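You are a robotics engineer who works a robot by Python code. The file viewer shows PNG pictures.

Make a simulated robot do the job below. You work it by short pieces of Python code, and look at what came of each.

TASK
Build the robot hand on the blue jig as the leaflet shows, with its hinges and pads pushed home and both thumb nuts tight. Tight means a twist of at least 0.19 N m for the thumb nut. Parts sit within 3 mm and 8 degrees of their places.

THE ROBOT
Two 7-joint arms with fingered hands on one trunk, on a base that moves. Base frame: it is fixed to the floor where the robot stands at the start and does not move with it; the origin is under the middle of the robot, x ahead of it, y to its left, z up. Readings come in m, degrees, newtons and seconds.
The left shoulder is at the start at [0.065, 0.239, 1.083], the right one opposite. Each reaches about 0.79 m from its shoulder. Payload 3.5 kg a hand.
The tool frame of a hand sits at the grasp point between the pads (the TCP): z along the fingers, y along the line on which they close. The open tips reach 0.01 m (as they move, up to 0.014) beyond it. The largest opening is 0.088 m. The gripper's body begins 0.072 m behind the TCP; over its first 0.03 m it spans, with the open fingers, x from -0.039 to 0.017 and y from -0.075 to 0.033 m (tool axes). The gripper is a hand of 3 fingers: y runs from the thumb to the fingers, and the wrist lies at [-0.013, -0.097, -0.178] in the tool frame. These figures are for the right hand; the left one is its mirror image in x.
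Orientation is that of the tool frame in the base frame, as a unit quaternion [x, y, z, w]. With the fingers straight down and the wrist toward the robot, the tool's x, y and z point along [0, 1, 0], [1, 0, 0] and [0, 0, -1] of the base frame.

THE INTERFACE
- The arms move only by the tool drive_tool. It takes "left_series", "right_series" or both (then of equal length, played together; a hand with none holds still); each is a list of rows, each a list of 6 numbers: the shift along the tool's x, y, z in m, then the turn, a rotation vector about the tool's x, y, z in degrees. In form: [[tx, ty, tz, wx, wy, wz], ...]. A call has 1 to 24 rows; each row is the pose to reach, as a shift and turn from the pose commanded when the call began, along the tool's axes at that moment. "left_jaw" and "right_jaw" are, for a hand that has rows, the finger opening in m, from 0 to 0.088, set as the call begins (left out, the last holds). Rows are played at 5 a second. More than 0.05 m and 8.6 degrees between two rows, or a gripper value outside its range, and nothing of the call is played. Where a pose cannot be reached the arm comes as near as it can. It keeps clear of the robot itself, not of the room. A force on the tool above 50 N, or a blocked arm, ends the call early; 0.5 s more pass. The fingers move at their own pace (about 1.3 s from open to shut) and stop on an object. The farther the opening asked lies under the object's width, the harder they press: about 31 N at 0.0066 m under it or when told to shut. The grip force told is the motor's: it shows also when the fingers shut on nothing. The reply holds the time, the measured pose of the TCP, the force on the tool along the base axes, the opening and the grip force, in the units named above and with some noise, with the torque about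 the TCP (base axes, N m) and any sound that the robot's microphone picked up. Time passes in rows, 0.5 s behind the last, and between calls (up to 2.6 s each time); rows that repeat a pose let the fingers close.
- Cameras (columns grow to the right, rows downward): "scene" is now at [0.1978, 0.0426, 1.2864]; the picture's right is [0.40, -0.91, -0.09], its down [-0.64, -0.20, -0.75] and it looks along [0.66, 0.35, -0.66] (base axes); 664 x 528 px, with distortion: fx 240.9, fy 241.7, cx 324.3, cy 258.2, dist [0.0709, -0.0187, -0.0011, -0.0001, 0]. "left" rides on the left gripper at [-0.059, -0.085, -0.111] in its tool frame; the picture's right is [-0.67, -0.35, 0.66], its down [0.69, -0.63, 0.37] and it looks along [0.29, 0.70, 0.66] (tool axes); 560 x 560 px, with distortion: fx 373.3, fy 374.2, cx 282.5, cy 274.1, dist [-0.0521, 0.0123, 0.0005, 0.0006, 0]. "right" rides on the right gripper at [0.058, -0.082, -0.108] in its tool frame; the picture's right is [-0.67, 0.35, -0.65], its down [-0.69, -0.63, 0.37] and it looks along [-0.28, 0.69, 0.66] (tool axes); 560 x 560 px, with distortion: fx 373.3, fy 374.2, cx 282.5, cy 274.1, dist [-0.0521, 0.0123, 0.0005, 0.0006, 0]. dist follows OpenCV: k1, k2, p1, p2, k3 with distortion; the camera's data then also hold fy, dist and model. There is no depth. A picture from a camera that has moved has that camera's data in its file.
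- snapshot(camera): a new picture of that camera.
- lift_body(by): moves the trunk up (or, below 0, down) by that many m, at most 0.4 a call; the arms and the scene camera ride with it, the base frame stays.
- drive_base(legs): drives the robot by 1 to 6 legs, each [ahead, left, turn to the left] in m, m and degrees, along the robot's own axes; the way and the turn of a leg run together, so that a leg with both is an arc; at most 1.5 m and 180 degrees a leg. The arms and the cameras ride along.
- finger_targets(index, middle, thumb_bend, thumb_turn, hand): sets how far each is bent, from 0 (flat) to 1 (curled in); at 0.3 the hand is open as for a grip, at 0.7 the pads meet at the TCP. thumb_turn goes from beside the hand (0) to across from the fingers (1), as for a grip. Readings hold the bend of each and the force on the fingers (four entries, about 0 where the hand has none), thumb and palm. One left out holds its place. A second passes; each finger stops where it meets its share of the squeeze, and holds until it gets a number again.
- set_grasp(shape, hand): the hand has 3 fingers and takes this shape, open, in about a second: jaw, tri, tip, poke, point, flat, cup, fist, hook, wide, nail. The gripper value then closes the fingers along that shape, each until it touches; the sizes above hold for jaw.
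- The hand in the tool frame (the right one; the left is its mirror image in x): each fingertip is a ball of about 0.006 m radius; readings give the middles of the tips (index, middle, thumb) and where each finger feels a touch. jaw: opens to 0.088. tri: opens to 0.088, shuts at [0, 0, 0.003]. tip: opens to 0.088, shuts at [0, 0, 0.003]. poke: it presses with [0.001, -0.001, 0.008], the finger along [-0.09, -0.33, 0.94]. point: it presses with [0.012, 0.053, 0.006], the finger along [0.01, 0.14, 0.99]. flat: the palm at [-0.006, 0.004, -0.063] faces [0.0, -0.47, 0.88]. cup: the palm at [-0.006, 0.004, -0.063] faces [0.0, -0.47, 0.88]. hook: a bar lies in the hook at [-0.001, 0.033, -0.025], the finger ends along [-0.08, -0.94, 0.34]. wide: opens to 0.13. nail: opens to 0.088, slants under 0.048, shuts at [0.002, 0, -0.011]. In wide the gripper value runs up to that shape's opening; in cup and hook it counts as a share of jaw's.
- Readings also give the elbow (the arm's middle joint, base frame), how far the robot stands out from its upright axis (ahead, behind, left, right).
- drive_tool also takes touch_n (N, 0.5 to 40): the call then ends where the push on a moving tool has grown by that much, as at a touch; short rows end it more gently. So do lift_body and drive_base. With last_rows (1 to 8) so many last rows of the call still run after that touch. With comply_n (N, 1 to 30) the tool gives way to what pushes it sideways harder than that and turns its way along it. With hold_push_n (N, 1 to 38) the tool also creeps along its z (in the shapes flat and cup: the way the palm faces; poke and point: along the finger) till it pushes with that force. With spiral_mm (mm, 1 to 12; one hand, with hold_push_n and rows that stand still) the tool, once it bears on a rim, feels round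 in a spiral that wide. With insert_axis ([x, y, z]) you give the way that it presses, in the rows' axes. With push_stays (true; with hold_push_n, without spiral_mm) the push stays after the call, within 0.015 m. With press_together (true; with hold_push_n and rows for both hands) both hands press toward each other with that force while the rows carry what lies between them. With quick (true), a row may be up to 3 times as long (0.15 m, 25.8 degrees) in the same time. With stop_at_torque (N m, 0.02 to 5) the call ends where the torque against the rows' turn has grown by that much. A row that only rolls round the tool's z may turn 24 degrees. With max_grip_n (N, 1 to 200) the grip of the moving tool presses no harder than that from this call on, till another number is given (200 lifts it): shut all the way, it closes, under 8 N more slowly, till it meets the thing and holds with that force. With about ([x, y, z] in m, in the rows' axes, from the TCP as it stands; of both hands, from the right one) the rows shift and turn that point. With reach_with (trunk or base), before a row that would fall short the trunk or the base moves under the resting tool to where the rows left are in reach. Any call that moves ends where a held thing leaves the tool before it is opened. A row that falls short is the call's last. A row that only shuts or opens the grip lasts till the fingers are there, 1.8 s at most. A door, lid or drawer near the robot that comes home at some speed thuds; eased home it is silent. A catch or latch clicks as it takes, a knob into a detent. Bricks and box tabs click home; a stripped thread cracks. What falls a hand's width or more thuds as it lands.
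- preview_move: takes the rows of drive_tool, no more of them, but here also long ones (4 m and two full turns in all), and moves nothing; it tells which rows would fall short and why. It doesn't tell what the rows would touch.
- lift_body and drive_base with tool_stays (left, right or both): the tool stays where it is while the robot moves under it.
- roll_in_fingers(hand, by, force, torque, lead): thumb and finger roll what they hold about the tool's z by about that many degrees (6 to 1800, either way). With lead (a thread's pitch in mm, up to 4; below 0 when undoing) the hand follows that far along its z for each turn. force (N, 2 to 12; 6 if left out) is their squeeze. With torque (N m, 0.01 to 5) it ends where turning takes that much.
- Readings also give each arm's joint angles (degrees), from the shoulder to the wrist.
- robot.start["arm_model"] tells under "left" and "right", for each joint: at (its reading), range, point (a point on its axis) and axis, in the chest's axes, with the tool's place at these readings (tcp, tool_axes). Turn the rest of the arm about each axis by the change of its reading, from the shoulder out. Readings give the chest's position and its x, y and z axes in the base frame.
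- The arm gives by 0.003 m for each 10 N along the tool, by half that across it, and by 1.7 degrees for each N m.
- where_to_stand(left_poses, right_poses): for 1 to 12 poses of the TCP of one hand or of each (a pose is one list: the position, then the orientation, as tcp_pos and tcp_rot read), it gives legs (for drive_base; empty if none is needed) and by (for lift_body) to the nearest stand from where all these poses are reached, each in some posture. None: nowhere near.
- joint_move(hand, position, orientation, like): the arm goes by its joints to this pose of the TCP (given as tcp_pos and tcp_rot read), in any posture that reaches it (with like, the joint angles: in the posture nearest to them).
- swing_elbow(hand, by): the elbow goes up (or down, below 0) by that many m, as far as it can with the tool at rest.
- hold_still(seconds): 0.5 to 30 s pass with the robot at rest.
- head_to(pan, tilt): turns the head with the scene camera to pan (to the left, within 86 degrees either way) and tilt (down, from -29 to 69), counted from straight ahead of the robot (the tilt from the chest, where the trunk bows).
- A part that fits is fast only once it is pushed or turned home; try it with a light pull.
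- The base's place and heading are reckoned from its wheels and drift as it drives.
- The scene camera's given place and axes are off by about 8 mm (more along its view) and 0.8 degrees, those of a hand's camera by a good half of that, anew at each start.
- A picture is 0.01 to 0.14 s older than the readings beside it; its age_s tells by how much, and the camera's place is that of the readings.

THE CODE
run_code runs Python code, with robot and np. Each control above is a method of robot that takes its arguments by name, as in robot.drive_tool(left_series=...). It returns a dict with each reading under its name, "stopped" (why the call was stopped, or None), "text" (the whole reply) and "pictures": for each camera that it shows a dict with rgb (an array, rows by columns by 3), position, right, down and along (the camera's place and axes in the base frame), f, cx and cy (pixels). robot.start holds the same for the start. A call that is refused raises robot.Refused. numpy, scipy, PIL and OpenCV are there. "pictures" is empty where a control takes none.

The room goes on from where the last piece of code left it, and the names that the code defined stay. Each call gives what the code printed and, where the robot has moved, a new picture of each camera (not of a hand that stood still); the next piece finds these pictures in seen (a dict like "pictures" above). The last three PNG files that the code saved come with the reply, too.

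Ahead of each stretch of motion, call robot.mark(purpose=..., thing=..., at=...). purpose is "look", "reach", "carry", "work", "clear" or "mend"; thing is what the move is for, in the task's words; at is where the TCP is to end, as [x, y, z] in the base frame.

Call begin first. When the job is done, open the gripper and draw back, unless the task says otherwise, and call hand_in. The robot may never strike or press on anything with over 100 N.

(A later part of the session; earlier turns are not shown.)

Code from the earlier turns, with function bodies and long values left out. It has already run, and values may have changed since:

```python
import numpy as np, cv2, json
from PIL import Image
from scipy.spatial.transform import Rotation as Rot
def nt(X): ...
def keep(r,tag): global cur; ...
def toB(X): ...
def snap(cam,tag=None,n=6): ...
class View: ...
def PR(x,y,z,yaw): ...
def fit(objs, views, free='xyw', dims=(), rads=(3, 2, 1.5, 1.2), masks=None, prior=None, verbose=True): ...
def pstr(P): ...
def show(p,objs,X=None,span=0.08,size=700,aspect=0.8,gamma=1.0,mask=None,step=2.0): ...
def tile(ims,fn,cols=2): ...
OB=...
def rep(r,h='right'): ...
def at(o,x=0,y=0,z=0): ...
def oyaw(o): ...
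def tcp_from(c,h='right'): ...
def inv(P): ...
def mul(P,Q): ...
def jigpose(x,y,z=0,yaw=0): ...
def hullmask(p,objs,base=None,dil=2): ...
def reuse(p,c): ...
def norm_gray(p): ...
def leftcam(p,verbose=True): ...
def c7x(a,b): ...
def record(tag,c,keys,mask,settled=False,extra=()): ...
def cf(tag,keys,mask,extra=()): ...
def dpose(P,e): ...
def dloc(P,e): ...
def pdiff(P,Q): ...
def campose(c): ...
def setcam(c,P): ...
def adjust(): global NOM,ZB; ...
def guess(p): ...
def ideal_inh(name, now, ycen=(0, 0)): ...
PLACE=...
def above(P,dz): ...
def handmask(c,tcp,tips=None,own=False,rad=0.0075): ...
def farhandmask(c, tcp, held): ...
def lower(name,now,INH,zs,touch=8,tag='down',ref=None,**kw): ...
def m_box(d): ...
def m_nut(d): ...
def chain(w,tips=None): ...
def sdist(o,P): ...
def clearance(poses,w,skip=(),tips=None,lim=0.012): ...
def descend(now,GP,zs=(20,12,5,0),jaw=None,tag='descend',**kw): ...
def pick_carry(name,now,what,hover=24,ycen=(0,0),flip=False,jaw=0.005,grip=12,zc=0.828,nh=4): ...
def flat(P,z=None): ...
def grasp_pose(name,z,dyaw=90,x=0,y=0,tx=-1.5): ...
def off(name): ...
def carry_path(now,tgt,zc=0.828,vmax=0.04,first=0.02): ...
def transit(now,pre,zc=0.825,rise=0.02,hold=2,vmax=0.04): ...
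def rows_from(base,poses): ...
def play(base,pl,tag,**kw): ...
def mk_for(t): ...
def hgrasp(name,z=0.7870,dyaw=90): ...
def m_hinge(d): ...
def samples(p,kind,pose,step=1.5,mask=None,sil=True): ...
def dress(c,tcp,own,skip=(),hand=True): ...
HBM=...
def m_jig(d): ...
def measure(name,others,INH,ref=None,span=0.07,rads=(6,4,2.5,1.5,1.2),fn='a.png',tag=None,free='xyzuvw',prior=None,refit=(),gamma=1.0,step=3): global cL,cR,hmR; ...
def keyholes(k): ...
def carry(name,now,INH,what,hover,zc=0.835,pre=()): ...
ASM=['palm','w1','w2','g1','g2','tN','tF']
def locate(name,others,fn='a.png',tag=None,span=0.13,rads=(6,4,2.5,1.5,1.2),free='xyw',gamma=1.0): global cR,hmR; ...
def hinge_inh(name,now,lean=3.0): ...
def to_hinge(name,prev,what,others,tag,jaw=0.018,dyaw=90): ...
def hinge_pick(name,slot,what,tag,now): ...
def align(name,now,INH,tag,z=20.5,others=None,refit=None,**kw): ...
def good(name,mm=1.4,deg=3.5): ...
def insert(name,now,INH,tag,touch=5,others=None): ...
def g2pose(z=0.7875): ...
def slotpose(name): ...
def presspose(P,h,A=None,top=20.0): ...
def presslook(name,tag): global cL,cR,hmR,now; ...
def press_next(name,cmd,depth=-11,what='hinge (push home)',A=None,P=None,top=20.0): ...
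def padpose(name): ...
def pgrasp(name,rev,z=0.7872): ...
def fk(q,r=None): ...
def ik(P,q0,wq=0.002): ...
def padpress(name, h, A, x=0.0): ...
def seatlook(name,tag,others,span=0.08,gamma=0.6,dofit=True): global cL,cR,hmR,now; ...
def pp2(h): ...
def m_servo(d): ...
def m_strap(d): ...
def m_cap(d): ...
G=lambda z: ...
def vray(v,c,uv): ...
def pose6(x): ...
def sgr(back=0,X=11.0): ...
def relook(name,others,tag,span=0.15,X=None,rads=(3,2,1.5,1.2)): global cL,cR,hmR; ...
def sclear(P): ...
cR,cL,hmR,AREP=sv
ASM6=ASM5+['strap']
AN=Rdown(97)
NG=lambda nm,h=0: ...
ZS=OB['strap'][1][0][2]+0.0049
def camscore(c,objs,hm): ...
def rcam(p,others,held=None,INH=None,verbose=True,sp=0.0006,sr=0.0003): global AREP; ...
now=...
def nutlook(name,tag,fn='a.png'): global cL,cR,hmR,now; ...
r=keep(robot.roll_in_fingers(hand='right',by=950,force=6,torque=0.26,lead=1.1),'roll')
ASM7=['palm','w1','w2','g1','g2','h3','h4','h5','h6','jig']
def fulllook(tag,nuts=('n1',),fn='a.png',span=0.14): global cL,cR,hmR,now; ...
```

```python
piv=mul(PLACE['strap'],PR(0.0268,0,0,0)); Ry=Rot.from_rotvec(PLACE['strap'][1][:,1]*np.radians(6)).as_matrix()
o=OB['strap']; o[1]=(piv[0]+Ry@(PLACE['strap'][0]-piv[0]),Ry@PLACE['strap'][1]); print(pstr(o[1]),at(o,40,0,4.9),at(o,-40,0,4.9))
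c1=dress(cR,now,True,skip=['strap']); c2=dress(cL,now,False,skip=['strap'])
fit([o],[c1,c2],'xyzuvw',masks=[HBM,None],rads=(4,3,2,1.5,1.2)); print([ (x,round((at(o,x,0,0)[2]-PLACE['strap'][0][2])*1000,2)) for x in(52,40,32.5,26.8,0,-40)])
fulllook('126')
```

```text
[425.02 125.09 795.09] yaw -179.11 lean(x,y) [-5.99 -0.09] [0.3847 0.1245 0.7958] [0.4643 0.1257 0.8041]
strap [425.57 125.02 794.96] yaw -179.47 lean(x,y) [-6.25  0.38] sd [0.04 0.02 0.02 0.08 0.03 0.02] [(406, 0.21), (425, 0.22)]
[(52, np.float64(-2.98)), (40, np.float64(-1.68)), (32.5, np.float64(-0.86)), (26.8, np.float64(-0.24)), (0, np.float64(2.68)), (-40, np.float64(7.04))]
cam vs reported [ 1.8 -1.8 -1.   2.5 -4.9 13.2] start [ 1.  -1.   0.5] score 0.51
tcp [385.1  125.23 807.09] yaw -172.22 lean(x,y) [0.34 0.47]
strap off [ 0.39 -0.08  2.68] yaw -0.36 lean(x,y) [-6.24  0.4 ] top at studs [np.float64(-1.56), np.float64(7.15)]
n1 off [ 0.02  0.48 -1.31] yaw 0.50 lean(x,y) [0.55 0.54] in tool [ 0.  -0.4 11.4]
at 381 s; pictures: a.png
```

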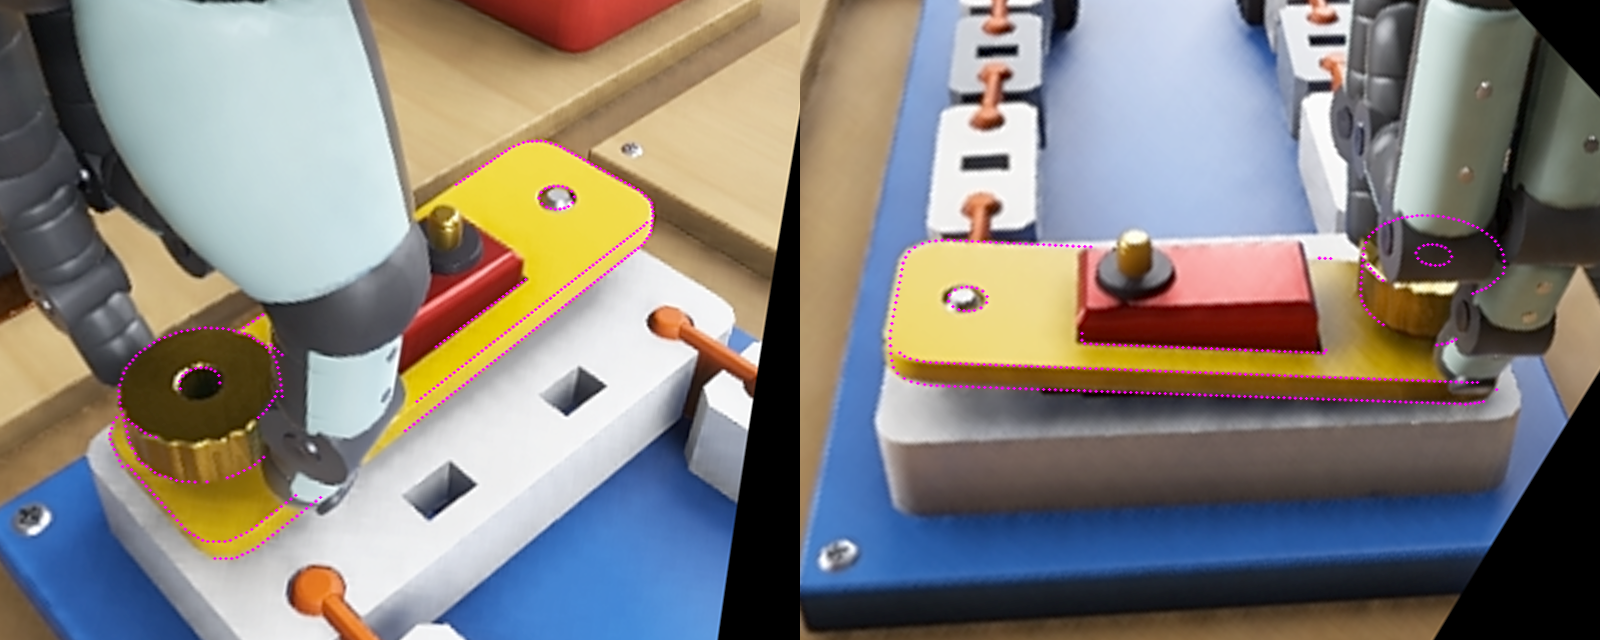

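```python
robot.mark(purpose='mend',thing='first thumb nut (back off until the strap lies flat)',at=list(toB(now[0])))
r=keep(robot.roll_in_fingers(hand='right',by=-260,force=8),'unroll'); rep(r)
OB['strap'][1]=above(PLACE['strap'],0.3)
fulllook('127')
```

```text
t 401.9 stop: None | tcp [384.4 123.6 808.1] yaw 97.15 lean [0.13 0.22] F [-0.4 -0.2 -0.1] M [ 0.06 -0.02 -0.01] w 0.0205 grip 0.0 
   ff [0.1, 0.0, 0.1, 0.0, 0.0, 0.0] tips [[0.3, 17.5, 3.7], [-7.1, -1.4, -43.2], [-0.4, -21.6, 2.8]] q [80.6, 21.7, -86.9, 90.2, 94.7, -44.3, -3.9]
   extra {'left_mean force': [-0.27, -0.03, -0.06], 'right_mean force': [0.04, -0.04, 0.01], 'fingers rolled': -260.0, 'strokes': 9}
cam vs reported [ 1.8 -0.3 -0.2 -2.9 -1.8  7. ] start [1.  0.  0.5] score 0.57
tcp [385.35 125.72 807.23] yaw -172.56 lean(x,y) [0.17 0.16]
strap off [ 0.28 -0.24 -0.04] yaw 0.55 lean(x,y) [ 0.01 -0.14] top at studs [np.float64(0.11), np.float64(0.1)]
n1 off [-0.21  0.06  0.1 ] yaw 0.52 lean(x,y) [ 1.53 -0.63] in tool [ 0.6 -1.2 10.1]
at 402 s; pictures: scene, a.png
```

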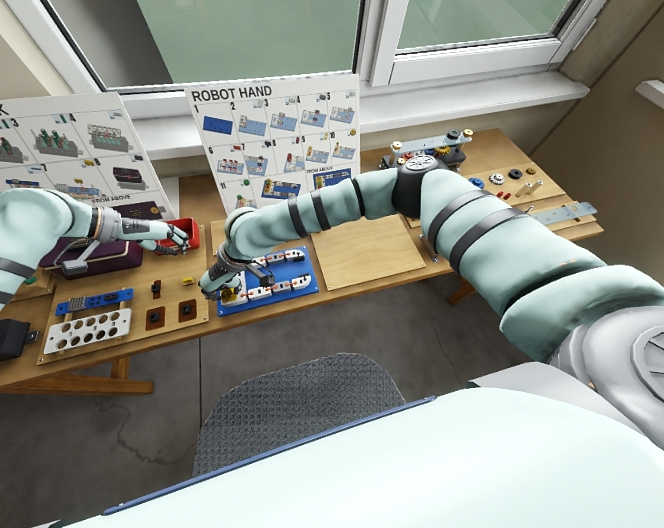

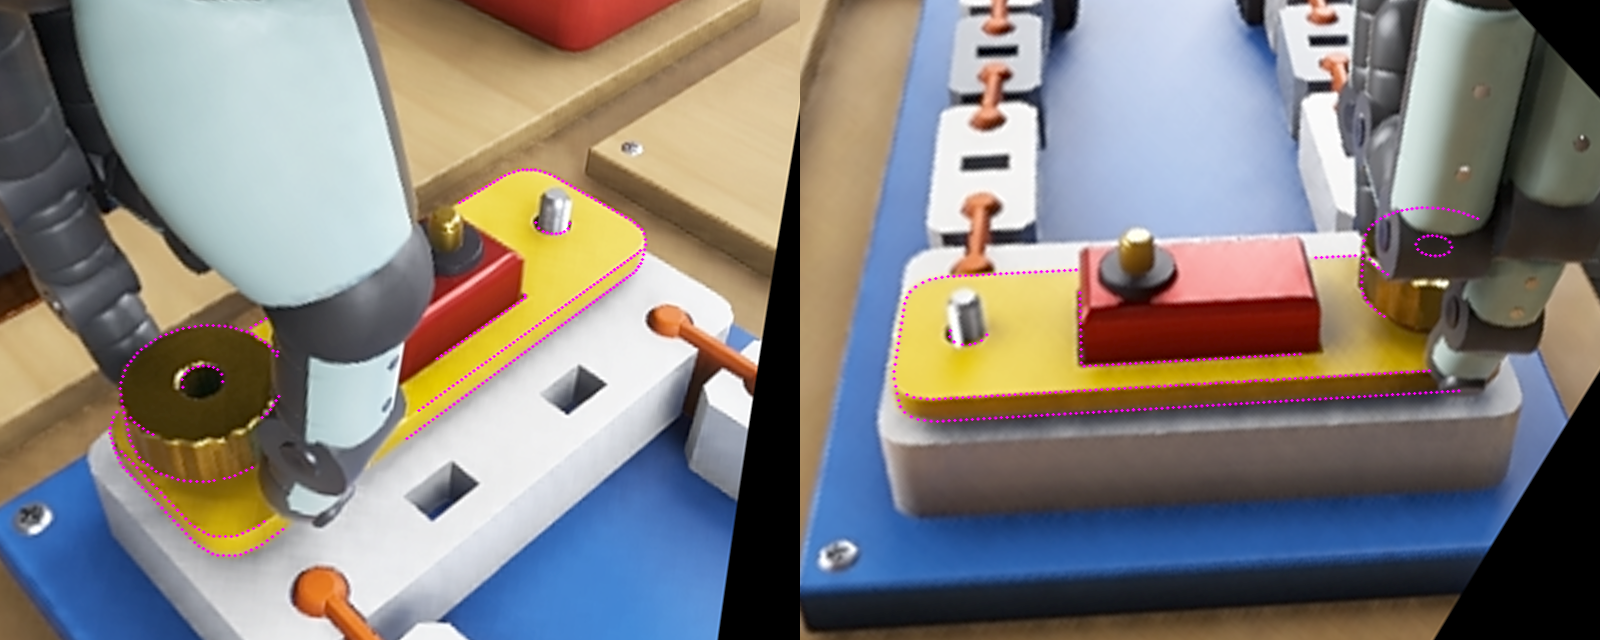

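```python
now=(now[0],AREP); ASM8=ASM6+['n1']
pre=NG('n2',20)
robot.mark(purpose='reach',thing='second thumb nut',at=list(toB(NG('n2')[0])))
pl=[now,above(now,7)]+carry_path(above(now,7),pre,zc=0.838,first=0.02)
print(len(pl))
r=play(now,pl,'to n2',right_jaw=0.036)
now=locate('n2',ASM+['jig','cap','p1','p2'],tag='128',span=0.1,free='xy')
```

```text
14
t 406.4 stop: None | tcp [ 534.7 -128.9  805.7] yaw 97.04 lean [-0.12 -0.11] F [-0.1 -0.4  0.9] M [0.   0.01 0.01] w 0.0344 grip 0.0 
   ff [0.0, 0.0, 0.1, 0.0, 0.0, 0.0] tips [[0.6, 24.6, 2.6], [-8.4, -3.0, -40.2], [0.3, -25.4, 2.3]] q [68.7, 45.0, -70.6, 70.4, 133.1, -69.0, -53.8]
   extra {"right joints allow a turn about the tool's z of": [40.0, -60.0]}
cam vs reported [ 3.1  0.9  0.7 -4.1  5.1  3.5] start [ 2.  -1.   0.5] score 0.52
nut [ 539.08 -125.36  769.01] yaw 0.00 lean(x,y) [0. 0.] sd [0.04 0.05] [(102, 0.27)]
moved [0.1 0.4 0. ] tcp [ 537.5 -125.   803.5] yaw 97.19 lean [-0.28 -0.31] | part in tool [-1.7 -0.4 34.5] dyaw -97.19
at 406 s; pictures: scene, right, a.png
```

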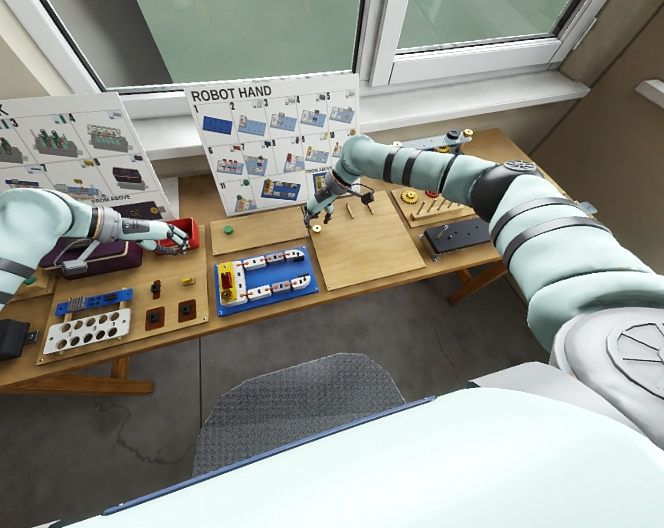

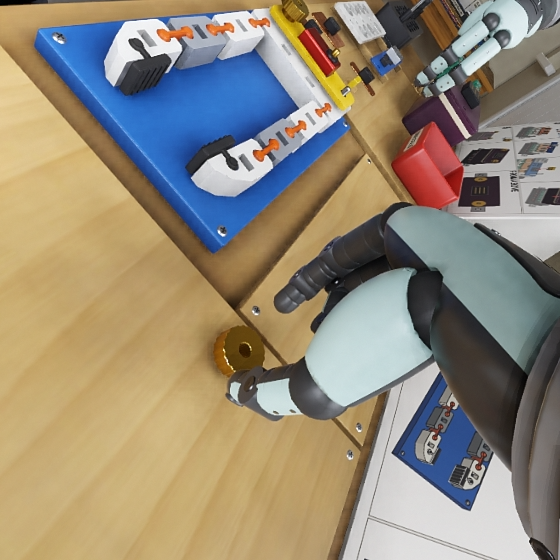

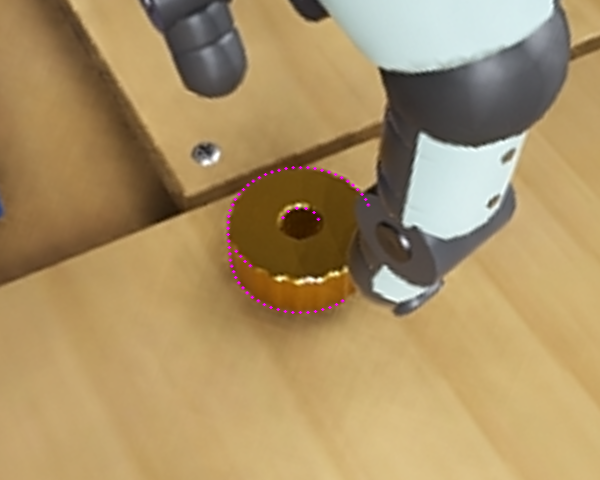

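```python
now=(now[0],AREP)
r=play(now,[NG('n2',h) for h in(15,6,0.4)],'down n2')
now=locate('n2',ASM+['jig','p1','p2'],tag='129',span=0.08,free='xy')
```

```text
t 407.4 stop: None | tcp [ 537.1 -126.2  780.3] yaw 97.04 lean [-0.12 -0.11] F [ 0.2 -0.8 -0.2] M [ 0.   -0.03  0.03] w 0.0344 grip 0.0 
   ff [0.0, 0.0, 0.2, 0.0, 0.0, 0.1] tips [[0.6, 24.6, 2.6], [-8.4, -3.0, -40.2], [0.3, -25.4, 2.3]] q [66.9, 42.2, -70.2, 66.4, 132.3, -68.5, -56.6]
   extra {"right joints allow a turn about the tool's z of": [40.0, -50.0]}
cam vs reported [ 1.7  0.2 -0.2  0.4  1.9  0.4] start [ 2.  -1.   0.5] score 0.57
nut [ 538.91 -126.35  769.01] yaw 0.00 lean(x,y) [0. 0.] sd [0.04 0.05] [(146, 0.32)]
moved [-0.2 -1.   0. ] tcp [ 538.7 -124.1  780.3] yaw 97.17 lean [-0.14 -0.03] | part in tool [-0.  -2.2 11.3] dyaw -97.17
at 407 s; pictures: scene, right, a.png
```

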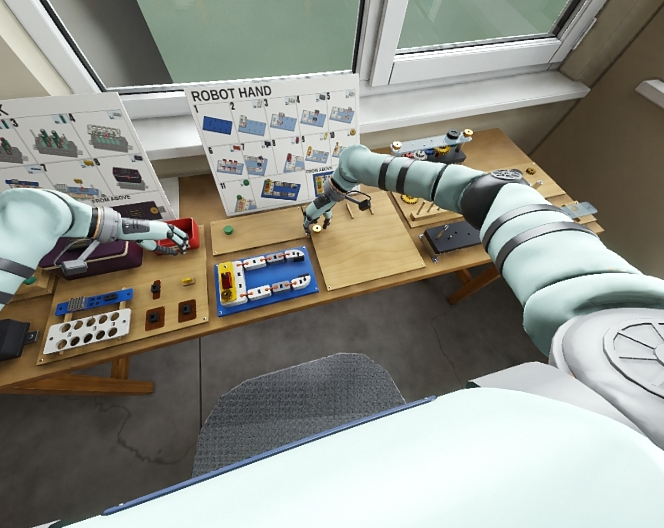

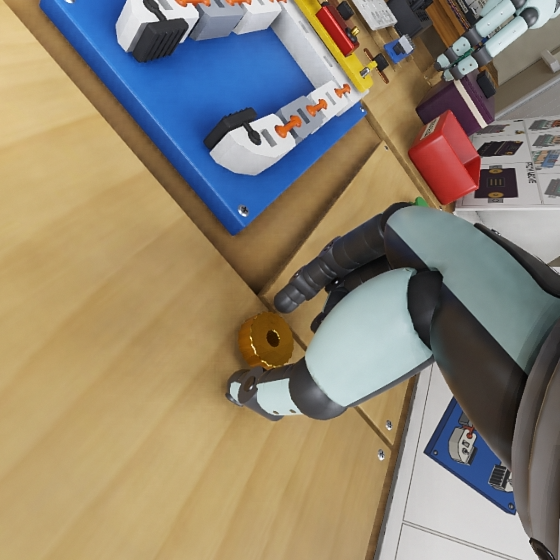

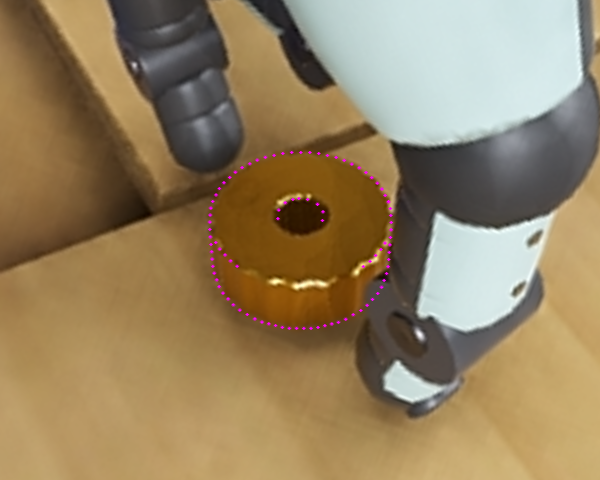

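```python
now=(now[0],AREP)
n2=(now[0]+now[1]@np.array([0.0,-0.0015,-0.0004]),now[1])
INH=(np.array([0.0002,-0.0004,0.0122]),AN.T)
pl=carry('n2',n2,INH,'second thumb nut',12.5,zc=0.836,pre=[n2]*3); print(len(pl))
r=play(now,pl,'carry n2',right_jaw=0.010,max_grip_n=10)
now,INH=measure('n2',ASM8,INH,tag='130',refit=[],gamma=0.8,span=0.07,free='xyzuv')
```

```text
target [0.4653 0.1261 0.8217] 97.0 [0. 0.]
15
t 411.3 stop: None | tcp [466.3 124.9 823.8] yaw 97.04 lean [-0.01 -0.11] F [-0.5  1.  -0.4] M [ 0.03 -0.03  0.01] w 0.0207 grip 9.9 
   ff [8.7, 0.0, 0.0, 0.0, 8.8, 0.1] tips [[1.1, 15.3, 2.9], [-7.7, -2.1, -48.7], [0.0, -13.7, 2.3]] q [82.5, 17.7, -81.6, 70.1, 115.3, -52.3, -25.2]
   extra {'right_touch': [[0.0019, 0.012, 0.0026], None, [0.0013, -0.0093, 0.0014]], "right joints allow a turn about the tool's z of": [20.0, -40.0]}
cam vs reported [-0.7 -1.8 -0.7  7.8 -6.6 -0.9] start [ 0.  -1.   0.5] score 0.52
nut [468.48 126.81 810.14] yaw 0.06 lean(x,y) [1.06 0.54] sd [0.11 0.15 0.07 0.72 0.58] [(88, 0.34), (56, 0.33)]
OFF its place (W axes): [ 3.32  1.1  13.1 ] yaw 0.06 lean(x,y) [1.06 0.54] | tcp [468.1 125.8 823.3]
   in tool [-0.5  0.8 13.2]
at 411 s; pictures: scene, right, a.png
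```

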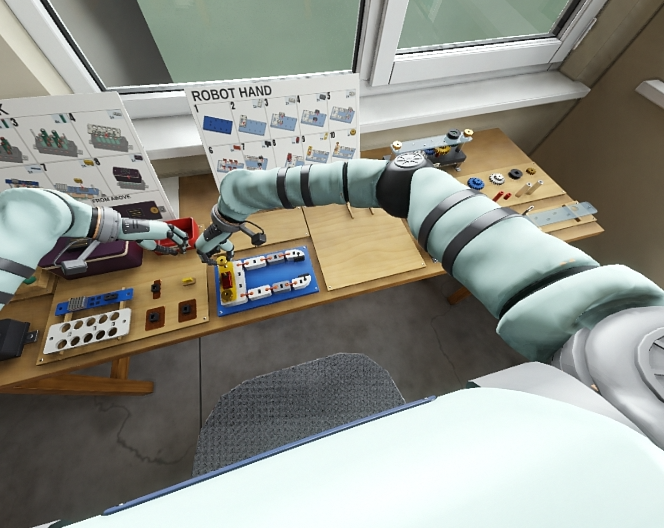

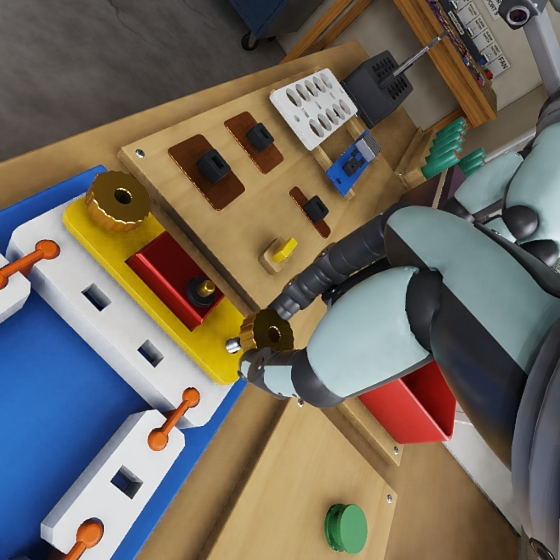

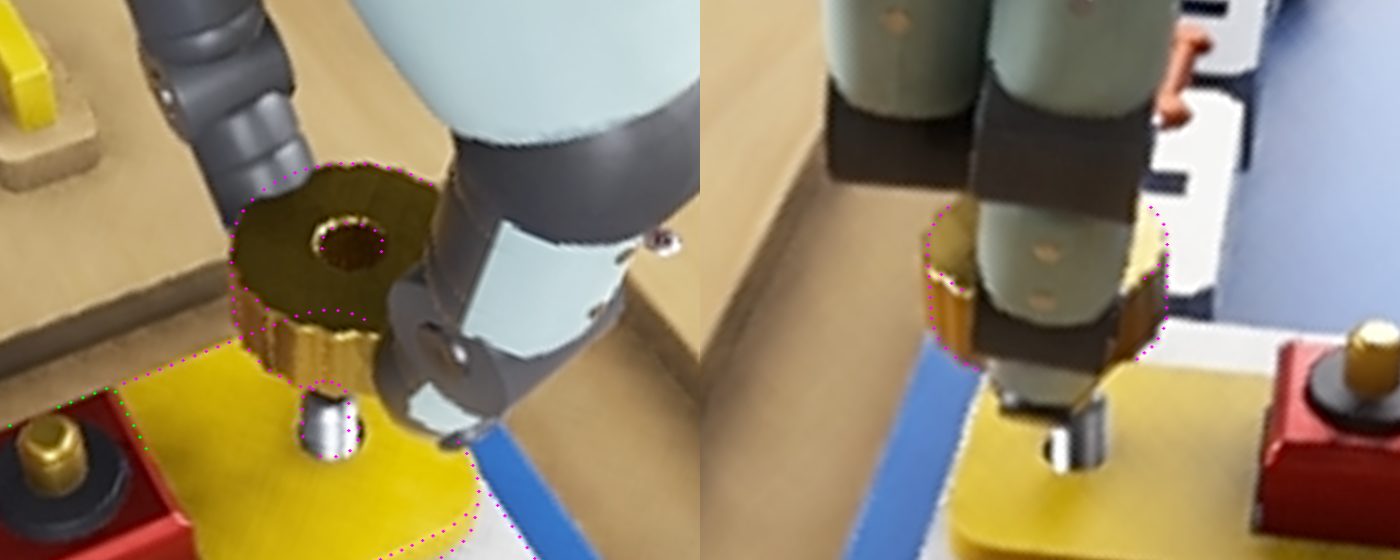

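```python
PLACE['n2']=(PLACE['n2'][0],Rot.from_euler('z',oyaw(OB['n2']),degrees=True).as_matrix())
now,INH=align('n2',now,INH,'131',z=9.8,others=ASM8,refit=[],gamma=0.8,span=0.07,free='xyzuv')
if np.linalg.norm(off('n2')[:2])<1.1:
    r,last=lower('n2',now,INH,[8.6,7.3,6,4.5,3,1.8,0.6],touch=3.5)
    now,INH=measure('n2',ASM8,INH,tag='132',rads=(3,2,1.5),span=0.07,gamma=0.8,free='xyzuv')
```

```text
t 412.2 stop: None | tcp [462.3 123.2 819.8] yaw 96.59 lean [1.18 0.51] F [ 0.2 -0.1 -0.2] M [0.   0.02 0.  ] w 0.021 grip 10.1 
   ff [8.6, 0.0, 0.0, 0.0, 8.6, 0.1] tips [[1.1, 15.3, 2.9], [-7.7, -2.1, -48.7], [1.1, -14.1, 2.6]] q [82.1, 18.8, -82.5, 72.9, 112.0, -49.4, -23.5]
   extra {'right_touch': [[0.0006, 0.0117, 0.003], None, [0.0028, -0.0107, 0.0022]], "right joints allow a turn about the tool's z of": [10.0, -50.0]}
cam vs reported [ 2.5 -2.4 -1.3  9.5 -5.2 -0.2] start [ 3.  -1.   0.5] score 0.52
nut [463.97 126.3  806.63] yaw -0.41 lean(x,y) [ 0.8 -0.2] sd [0.08 0.13 0.07 0.57 0.37] [(89, 0.25), (54, 0.31)]
OFF its place (W axes): [-1.2   0.59  9.6 ] yaw -0.46 lean(x,y) [ 0.8 -0.2] | tcp [463.8 125.3 819.7]
   in tool [ 0.1  0.8 13.1]
at 412 s; pictures: scene, right, a.png
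```

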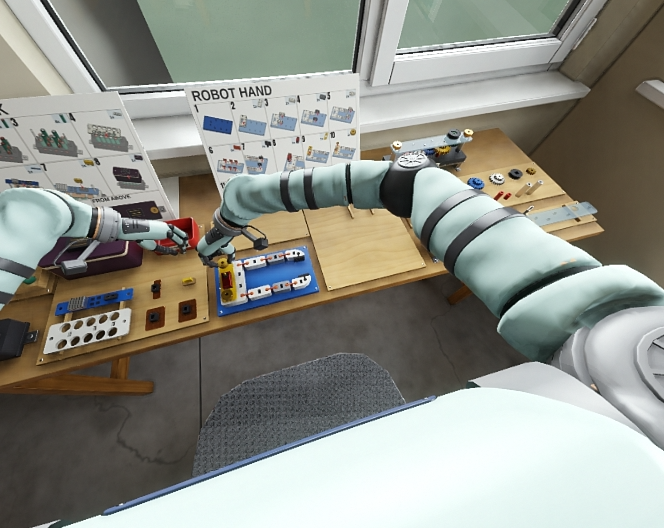

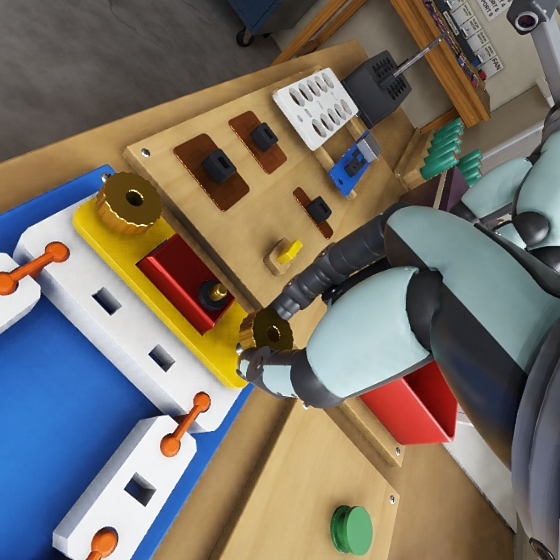

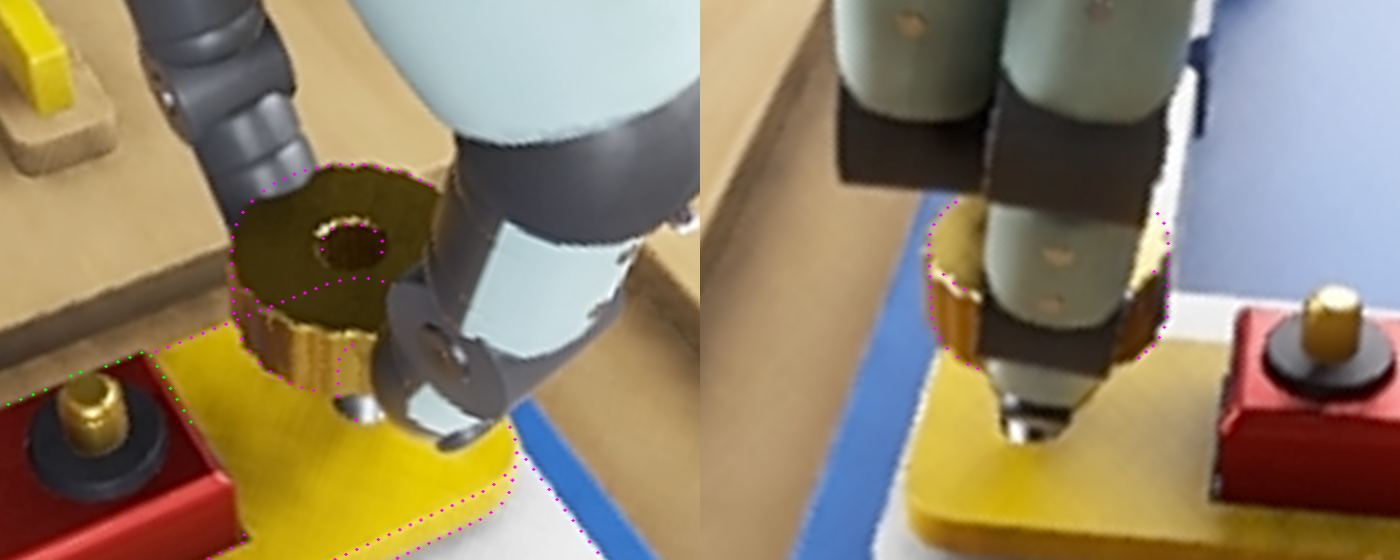

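```python
ref=(PLACE['n2'][0]+[-0.0002,0,0],PLACE['n2'][1])
r,last=lower('n2',now,INH,[9.3,8.3,7.0,5.5,4,2.5,1.0],touch=3.5,ref=ref)
now,INH=measure('n2',ASM8,INH,tag='132',rads=(3,2,1.5),span=0.07,gamma=0.8,free='xyzuv')
```

```text
t 414.3 stop: stopped in row 7 (right hand): the force on the tool changed by as much as was asked; the commanded pose now lies on the row's line, as far along as the tool got | tcp [462.7 122.9 813.6] yaw 97.40 lean [1.85 0.37] F [0.  0.  1.3] M [0.01 0.03 0.01] w 0.0212 grip 10.2 
   ff [8.7, 0.0, 0.1, 0.0, 8.9, 0.0] tips [[1.1, 15.3, 2.9], [-7.7, -2.1, -48.7], [1.0, -15.7, 1.7]] q [81.4, 18.2, -82.4, 72.0, 111.5, -49.6, -25.0]
   extra {'right_touch': [[0.0008, 0.0119, 0.0026], None, [0.0013, -0.0102, 0.0016]], "right joints allow a turn about the tool's z of": [10.0, -50.0], 'stopped in row 7 (right hand)': "the force on the tool changed by as much as was asked; the commanded pose now lies on the row's line, as far along as the tool got"}
cam vs reported [ 2.1 -1.8 -1.4 17.5 -1.9  3.2] start [2.  0.  0.5] score 0.53
nut [465.15 125.21 800.7 ] yaw 0.65 lean(x,y) [ 0.25 -0.72] sd [0.09 0.13 0.06 0.57 0.43] [(90, 0.28), (46, 0.27)]
OFF its place (W axes): [-0.02 -0.49  3.67] yaw 0.59 lean(x,y) [ 0.25 -0.72] | tcp [465.  124.3 813.1]
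   in tool [ 0.2  0.6 12.5]
at 414 s; pictures: scene, right, a.png
```

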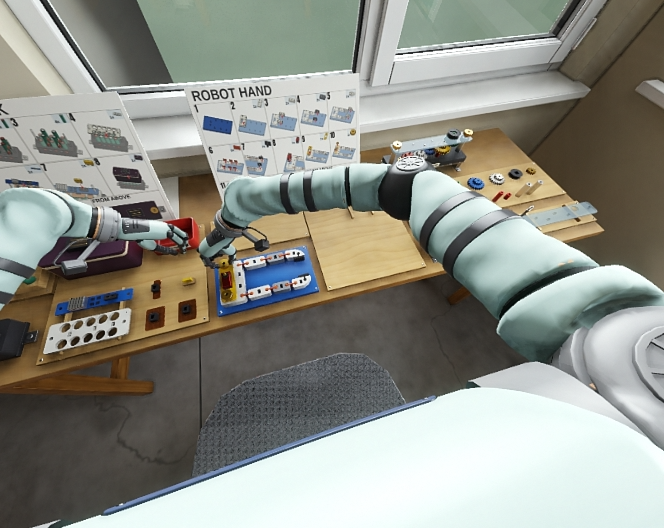

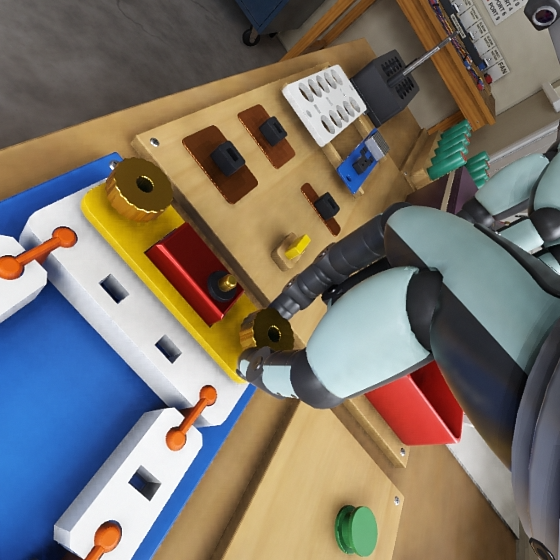

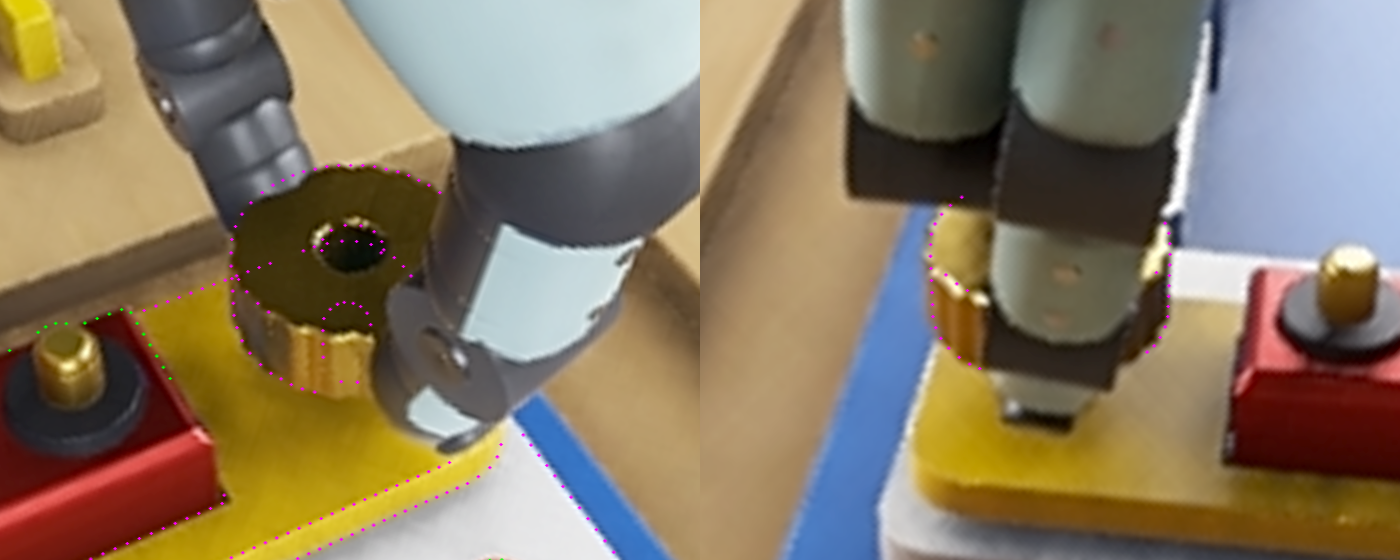

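```python
robot.mark(purpose='work',thing='second thumb nut (screw on and tighten)',at=list(toB(now[0]-[0,0,0.0035])))
r=keep(robot.roll_in_fingers(hand='right',by=1400,force=6,torque=0.26,lead=1.0),'roll'); rep(r); print(r['text'][-200:])
fulllook('133',nuts=('n1','n2'))
```

```text
t 473.6 stop: None | tcp [464.2 122.2 810.2] yaw 97.40 lean [1.85 0.37] F [1.1 0.2 0.5] M [0.01 0.04 0.  ] w 0.0285 grip 0.0 
   ff [0.1, 0.0, 0.0, 0.0, 0.1, 0.0] tips [[0.3, 20.8, 2.7], [-8.4, -1.6, -43.6], [3.0, -19.4, 1.9]] q [81.0, 17.9, -82.4, 71.5, 111.3, -49.4, -25.4]
   extra {'fingers rolled': 1309.0, 'strokes': 30}
7]
chest position: [0.0741, 0.4453, 1.1498]
chest axes: [[0.9647, 0.2222, -0.1411], [-0.2247, 0.9744, -0.0013], [0.1372, 0.0329, 0.99]]
head pan, tilt: [-15.1, 51.9]
fingers rolled: 1309.0
strokes: 30
cam vs reported [  0.8  -3.1  -3.2  15.7 -16.4   0.6] start [ 3.  -1.  -1.5] score 0.44
tcp [464.75 124.3  809.5 ] yaw -172.52 lean(x,y) [2.83 1.28]
strap off [-0.42 -0.21 -0.12] yaw -0.25 lean(x,y) [-0.17 -0.08] top at studs [np.float64(-0.09), np.float64(0.15)]
n1 off [-0.28 -0.1  -0.07] yaw 0.49 lean(x,y) [0.75 0.72] in tool [79.7 10.3  8.6]
n2 off [-0.2  -0.08  0.  ] yaw 0.65 lean(x,y) [-0.03 -2.26] in tool [ 0.3  1.1 12.5]
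at 474 s; pictures: scene, right, a.png
```

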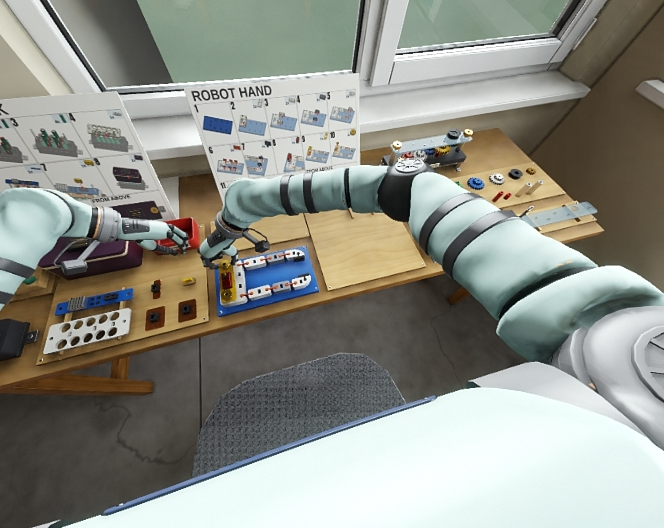

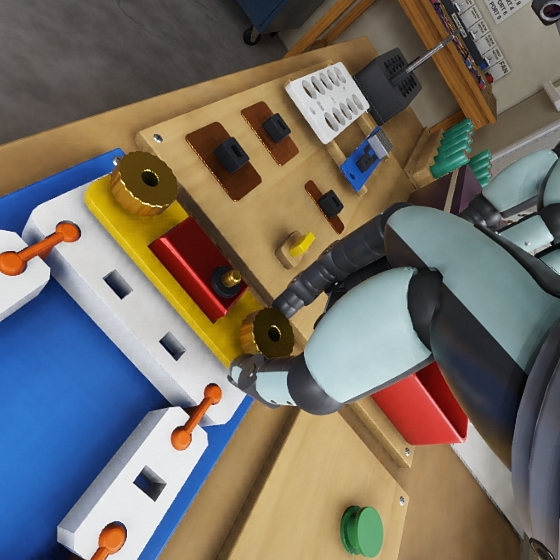

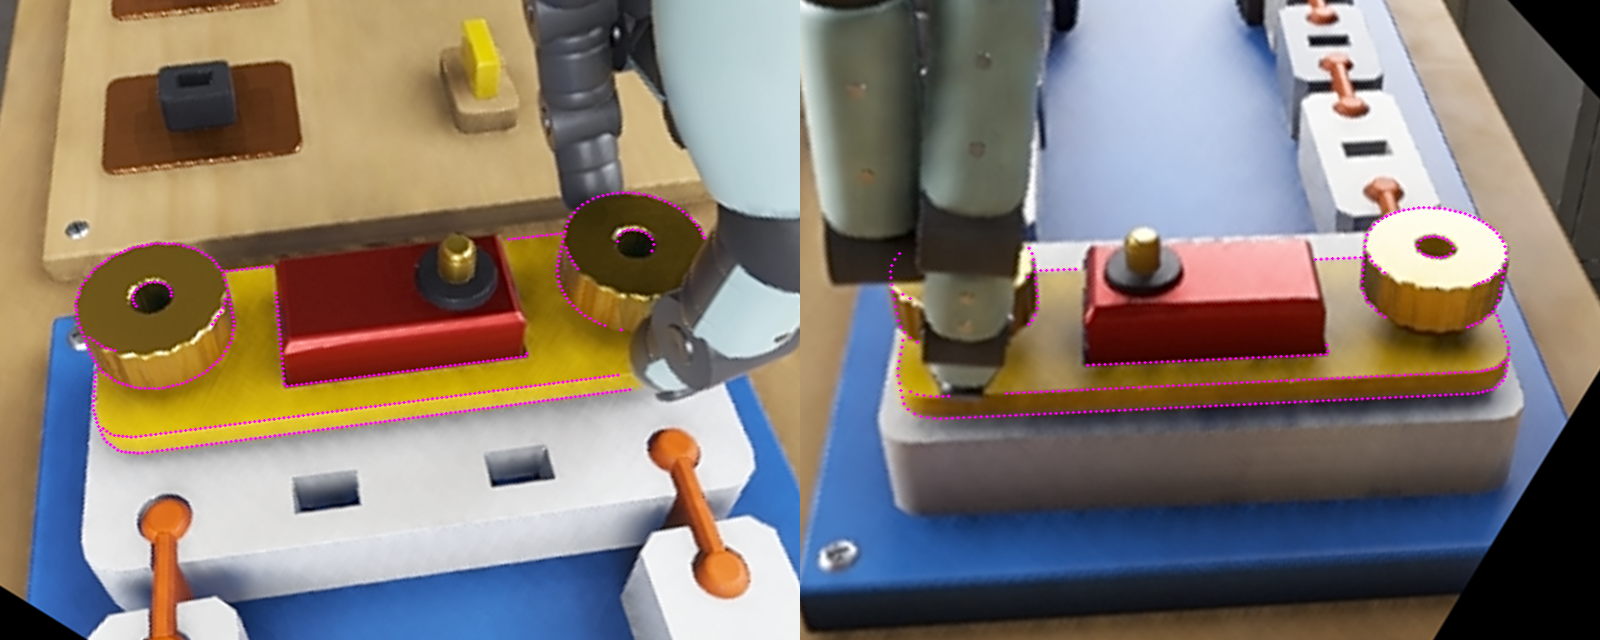

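```python
r=keep(robot.roll_in_fingers(hand='right',by=300,force=8,torque=0.26,lead=1.0),'roll'); rep(r); print(r['text'][-300:])
fulllook('134',nuts=('n1','n2'))
```

```text
t 498.3 stop: the arm has no room for the strokes | tcp [463.8 123.4 807.5] yaw 97.51 lean [1.85 0.37] F [-0.2  0.3 -0.2] M [ 0.01 -0.01  0.01] w 0.02 grip 8.6 
   ff [8.7, 0.1, 0.1, 0.0, 8.0, 0.1] tips [[-0.7, 15.3, 2.8], [-7.7, -1.9, -49.0], [-1.7, -15.0, 1.8]] q [80.7, 17.7, -82.3, 71.1, 111.3, -49.5, -25.8]
   extra {'left_mean force': [0.06, 0.01, 0.06], 'right_mean force': [-0.79, 0.95, 0.36], 'right_touch': [[-0.0016, 0.0115, 0.0031], None, [-0.0003, -0.0106, 0.0019]], 'fingers rolled': 247.0, 'strokes': 8}
.0575, 0.4387, 13.0]
stands out: [0.551, 0.233, 0.524, 0.307]
chest position: [0.0739, 0.4454, 1.1498]
chest axes: [[0.9647, 0.2222, -0.141], [-0.2246, 0.9744, -0.0014], [0.1371, 0.033, 0.99]]
head pan, tilt: [-15.1, 51.9]
fingers rolled: 247.0
strokes: 8
stopped: the arm has no room for the strokes
cam vs reported [  0.5  -1.   -1.8  13.8 -15.8   2.9] start [2.  1.  0.5] score 0.43
tcp [464.78 124.86 807.13] yaw -172.40 lean(x,y) [2.78 1.14]
strap off [ 0.16  0.07 -0.09] yaw -0.07 lean(x,y) [-0.09 -0.01] top at studs [np.float64(-0.0), np.float64(0.13)]
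n1 off [ 0.09 -0.14 -0.05] yaw 0.49 lean(x,y) [0.25 0.93] in tool [79.3  9.9  6.3]
n2 off [-0.1  -0.52 -0.02] yaw 0.65 lean(x,y) [ 0.4  -0.86] in tool [ 0.2  0.2 10.1]
at 498 s; pictures: scene, right, a.png
```

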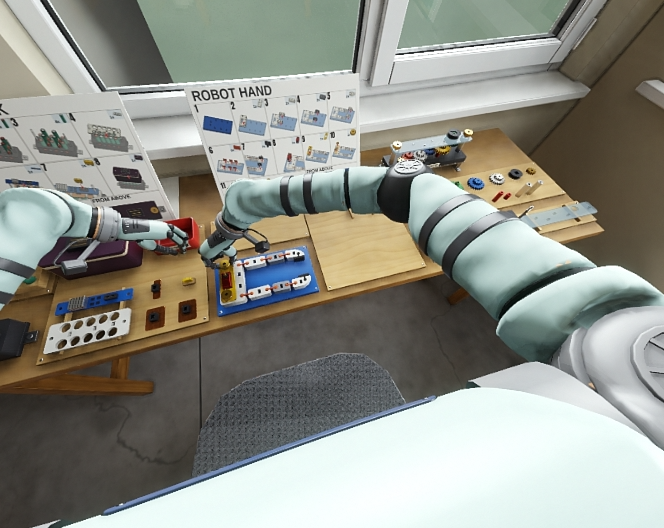

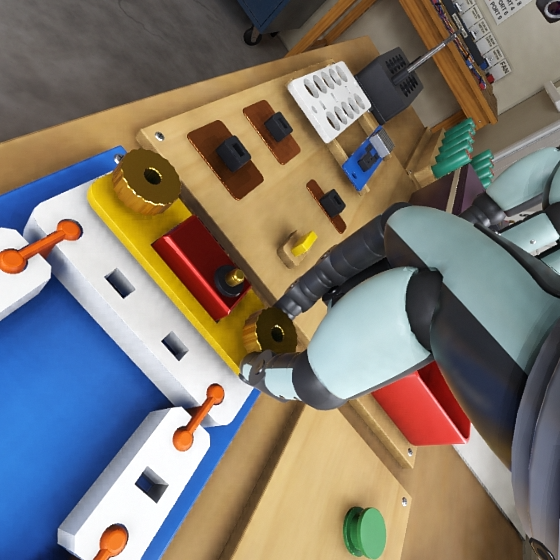

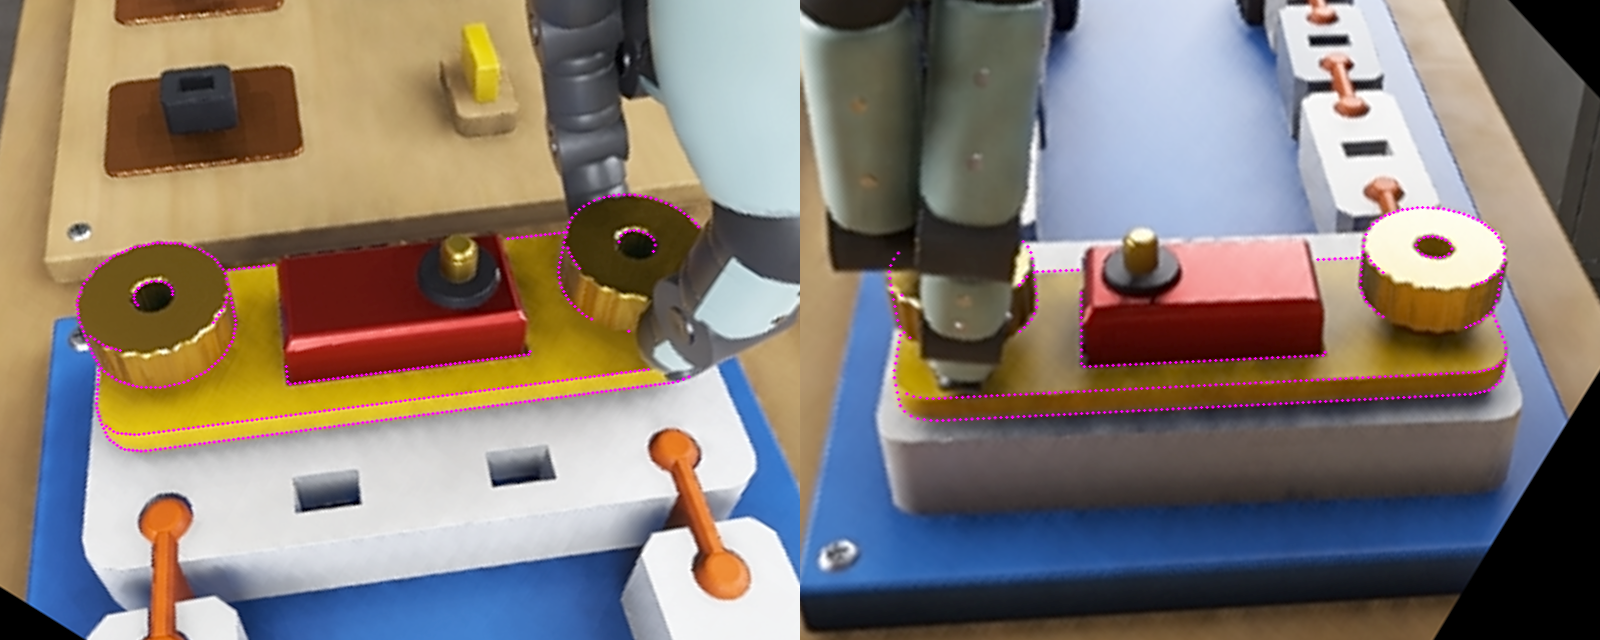

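```python
for a in(10,20,30,45,-20,-30,-45):
    n=int(abs(a)/5); print(a,robot.preview_move(right_series=[[0,0,0,0,0,a*(i+1)/n] for i in range(n)])['text'][:260].replace('\n',' | '))
print(cur['text'][cur['text'].index('right_tcp_pos'):][:900])
```

```text
10 every row is in reach | right fingertips at the last pose, as now bent (base frame): [[0.479, 0.678, 0.805], [0.487, 0.662, 0.857], [0.485, 0.649, 0.806]]
20 every row is in reach | right fingertips at the last pose, as now bent (base frame): [[0.481, 0.678, 0.805], [0.487, 0.661, 0.857], [0.482, 0.648, 0.806]]
30 every row is in reach | right fingertips at the last pose, as now bent (base frame): [[0.484, 0.678, 0.805], [0.486, 0.66, 0.857], [0.48, 0.648, 0.806]]
45 every row is in reach | right fingertips at the last pose, as now bent (base frame): [[0.488, 0.677, 0.805], [0.485, 0.658, 0.857], [0.476, 0.649, 0.805]]
-20 every row is in reach | right fingertips at the last pose, as now bent (base frame): [[0.472, 0.675, 0.805], [0.486, 0.666, 0.857], [0.492, 0.653, 0.806]]
-30 every row is in reach | right fingertips at the last pose, as now bent (base frame): [[0.47, 0.673, 0.805], [0.486, 0.667, 0.857], [0.493, 0.655, 0.806]]
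-45 every row is in reach | right fingertips at the last pose, as now bent (base frame): [[0.468, 0.67, 0.804], [0.484, 0.668, 0.857], [0.495, 0.658, 0.806]]
right_tcp_pos: [0.4816, 0.6635, 0.8075]
right_tcp_rot: [-0.178, 0.984, 0.004, 0.016]
right_wrist_force: [-0.3, 0.2, -0.2]
right_mean force: [-0.79, 0.95, 0.36]
right_wrist_torque: [0.01, -0.01, 0.01]
right_width: 0.02
right_grip_force: 8.6
right_shape: tip
right_bend: [0.61, 1.0, 0.62, 1.0]
right_finger forces: [8.7, 0.1, 0.1, 0.0, 8.0, 0.1]
right_fingertips: [[-0.0007, 0.0153, 0.0028], [-0.0077, -0.0019, -0.049], [-0.0017, -0.015, 0.0018]]
right_touch: [[-0.0016, 0.0115, 0.0031], -, [-0.0003, -0.0106, 0.0019]]
right_joint angles: [80.7, 17.7, -82.3, 71.1, 111.3, -49.5, -25.8]
right_elbow: [0.4635, 0.3026, 1.0676]
trunk travel left (down, up): [-0.227, 0.228]
robot x, y, heading: [0.0575, 0.4387, 13.0]
stands out: [0.551, 0.233, 0.524, 0.307]
chest position: [0.0739, 0.4454, 1.1498]
chest axes: [[0.9647, 0.2222, -0.141], [-0.2246, 0.9744, -0.0014], [0.1371, 0.033, 0.99]]
head pan, tilt:
at 498 s; pictures: scene
```

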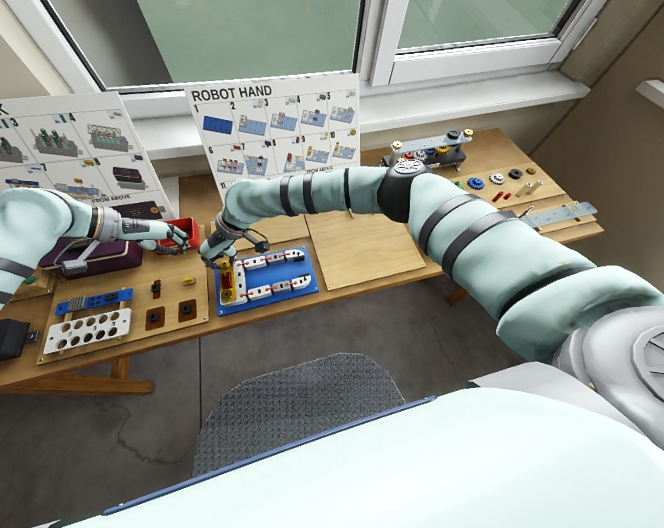

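```python
rows=[[0,0,0,0,0,0]]*2+[[0,0,0,0,0,a] for a in np.arange(2,37,2.0)]
r=keep(robot.drive_tool(right_series=rows,right_jaw=0.008,max_grip_n=28,stop_at_torque=0.22),'tighten n2'); rep(r)
print([l for l in r['text'].split('\n') if 'torque' in l or 'sound' in l or 'stopped' in l])
```

```text
t 505.1 stop: None | tcp [467.7 121.2 808. ] yaw 61.26 lean [2.04 0.2 ] F [ 7.8 -3.2  0. ] M [ 0.04 -0.07  0.1 ] w 0.0146 grip 27.9 
   ff [23.6, 0.0, 0.0, 0.0, 23.8, 0.0] tips [[-0.3, 12.4, 2.7], [-7.7, -1.9, -49.0], [1.9, -10.8, 0.9]] q [83.1, 21.0, -89.0, 86.4, 63.8, -46.0, 49.7]
   extra {'right_touch': [[0.0007, 0.0104, 0.0033], None, [0.0018, -0.0091, 0.0011]], "right joints allow a turn about the tool's z of": [110.0, -10.0]}
['left_wrist_torque: [0.0, 0.04, 0.02]', 'right_wrist_torque: [0.05, -0.06, 0.1]']
at 505 s; pictures: scene, right
```

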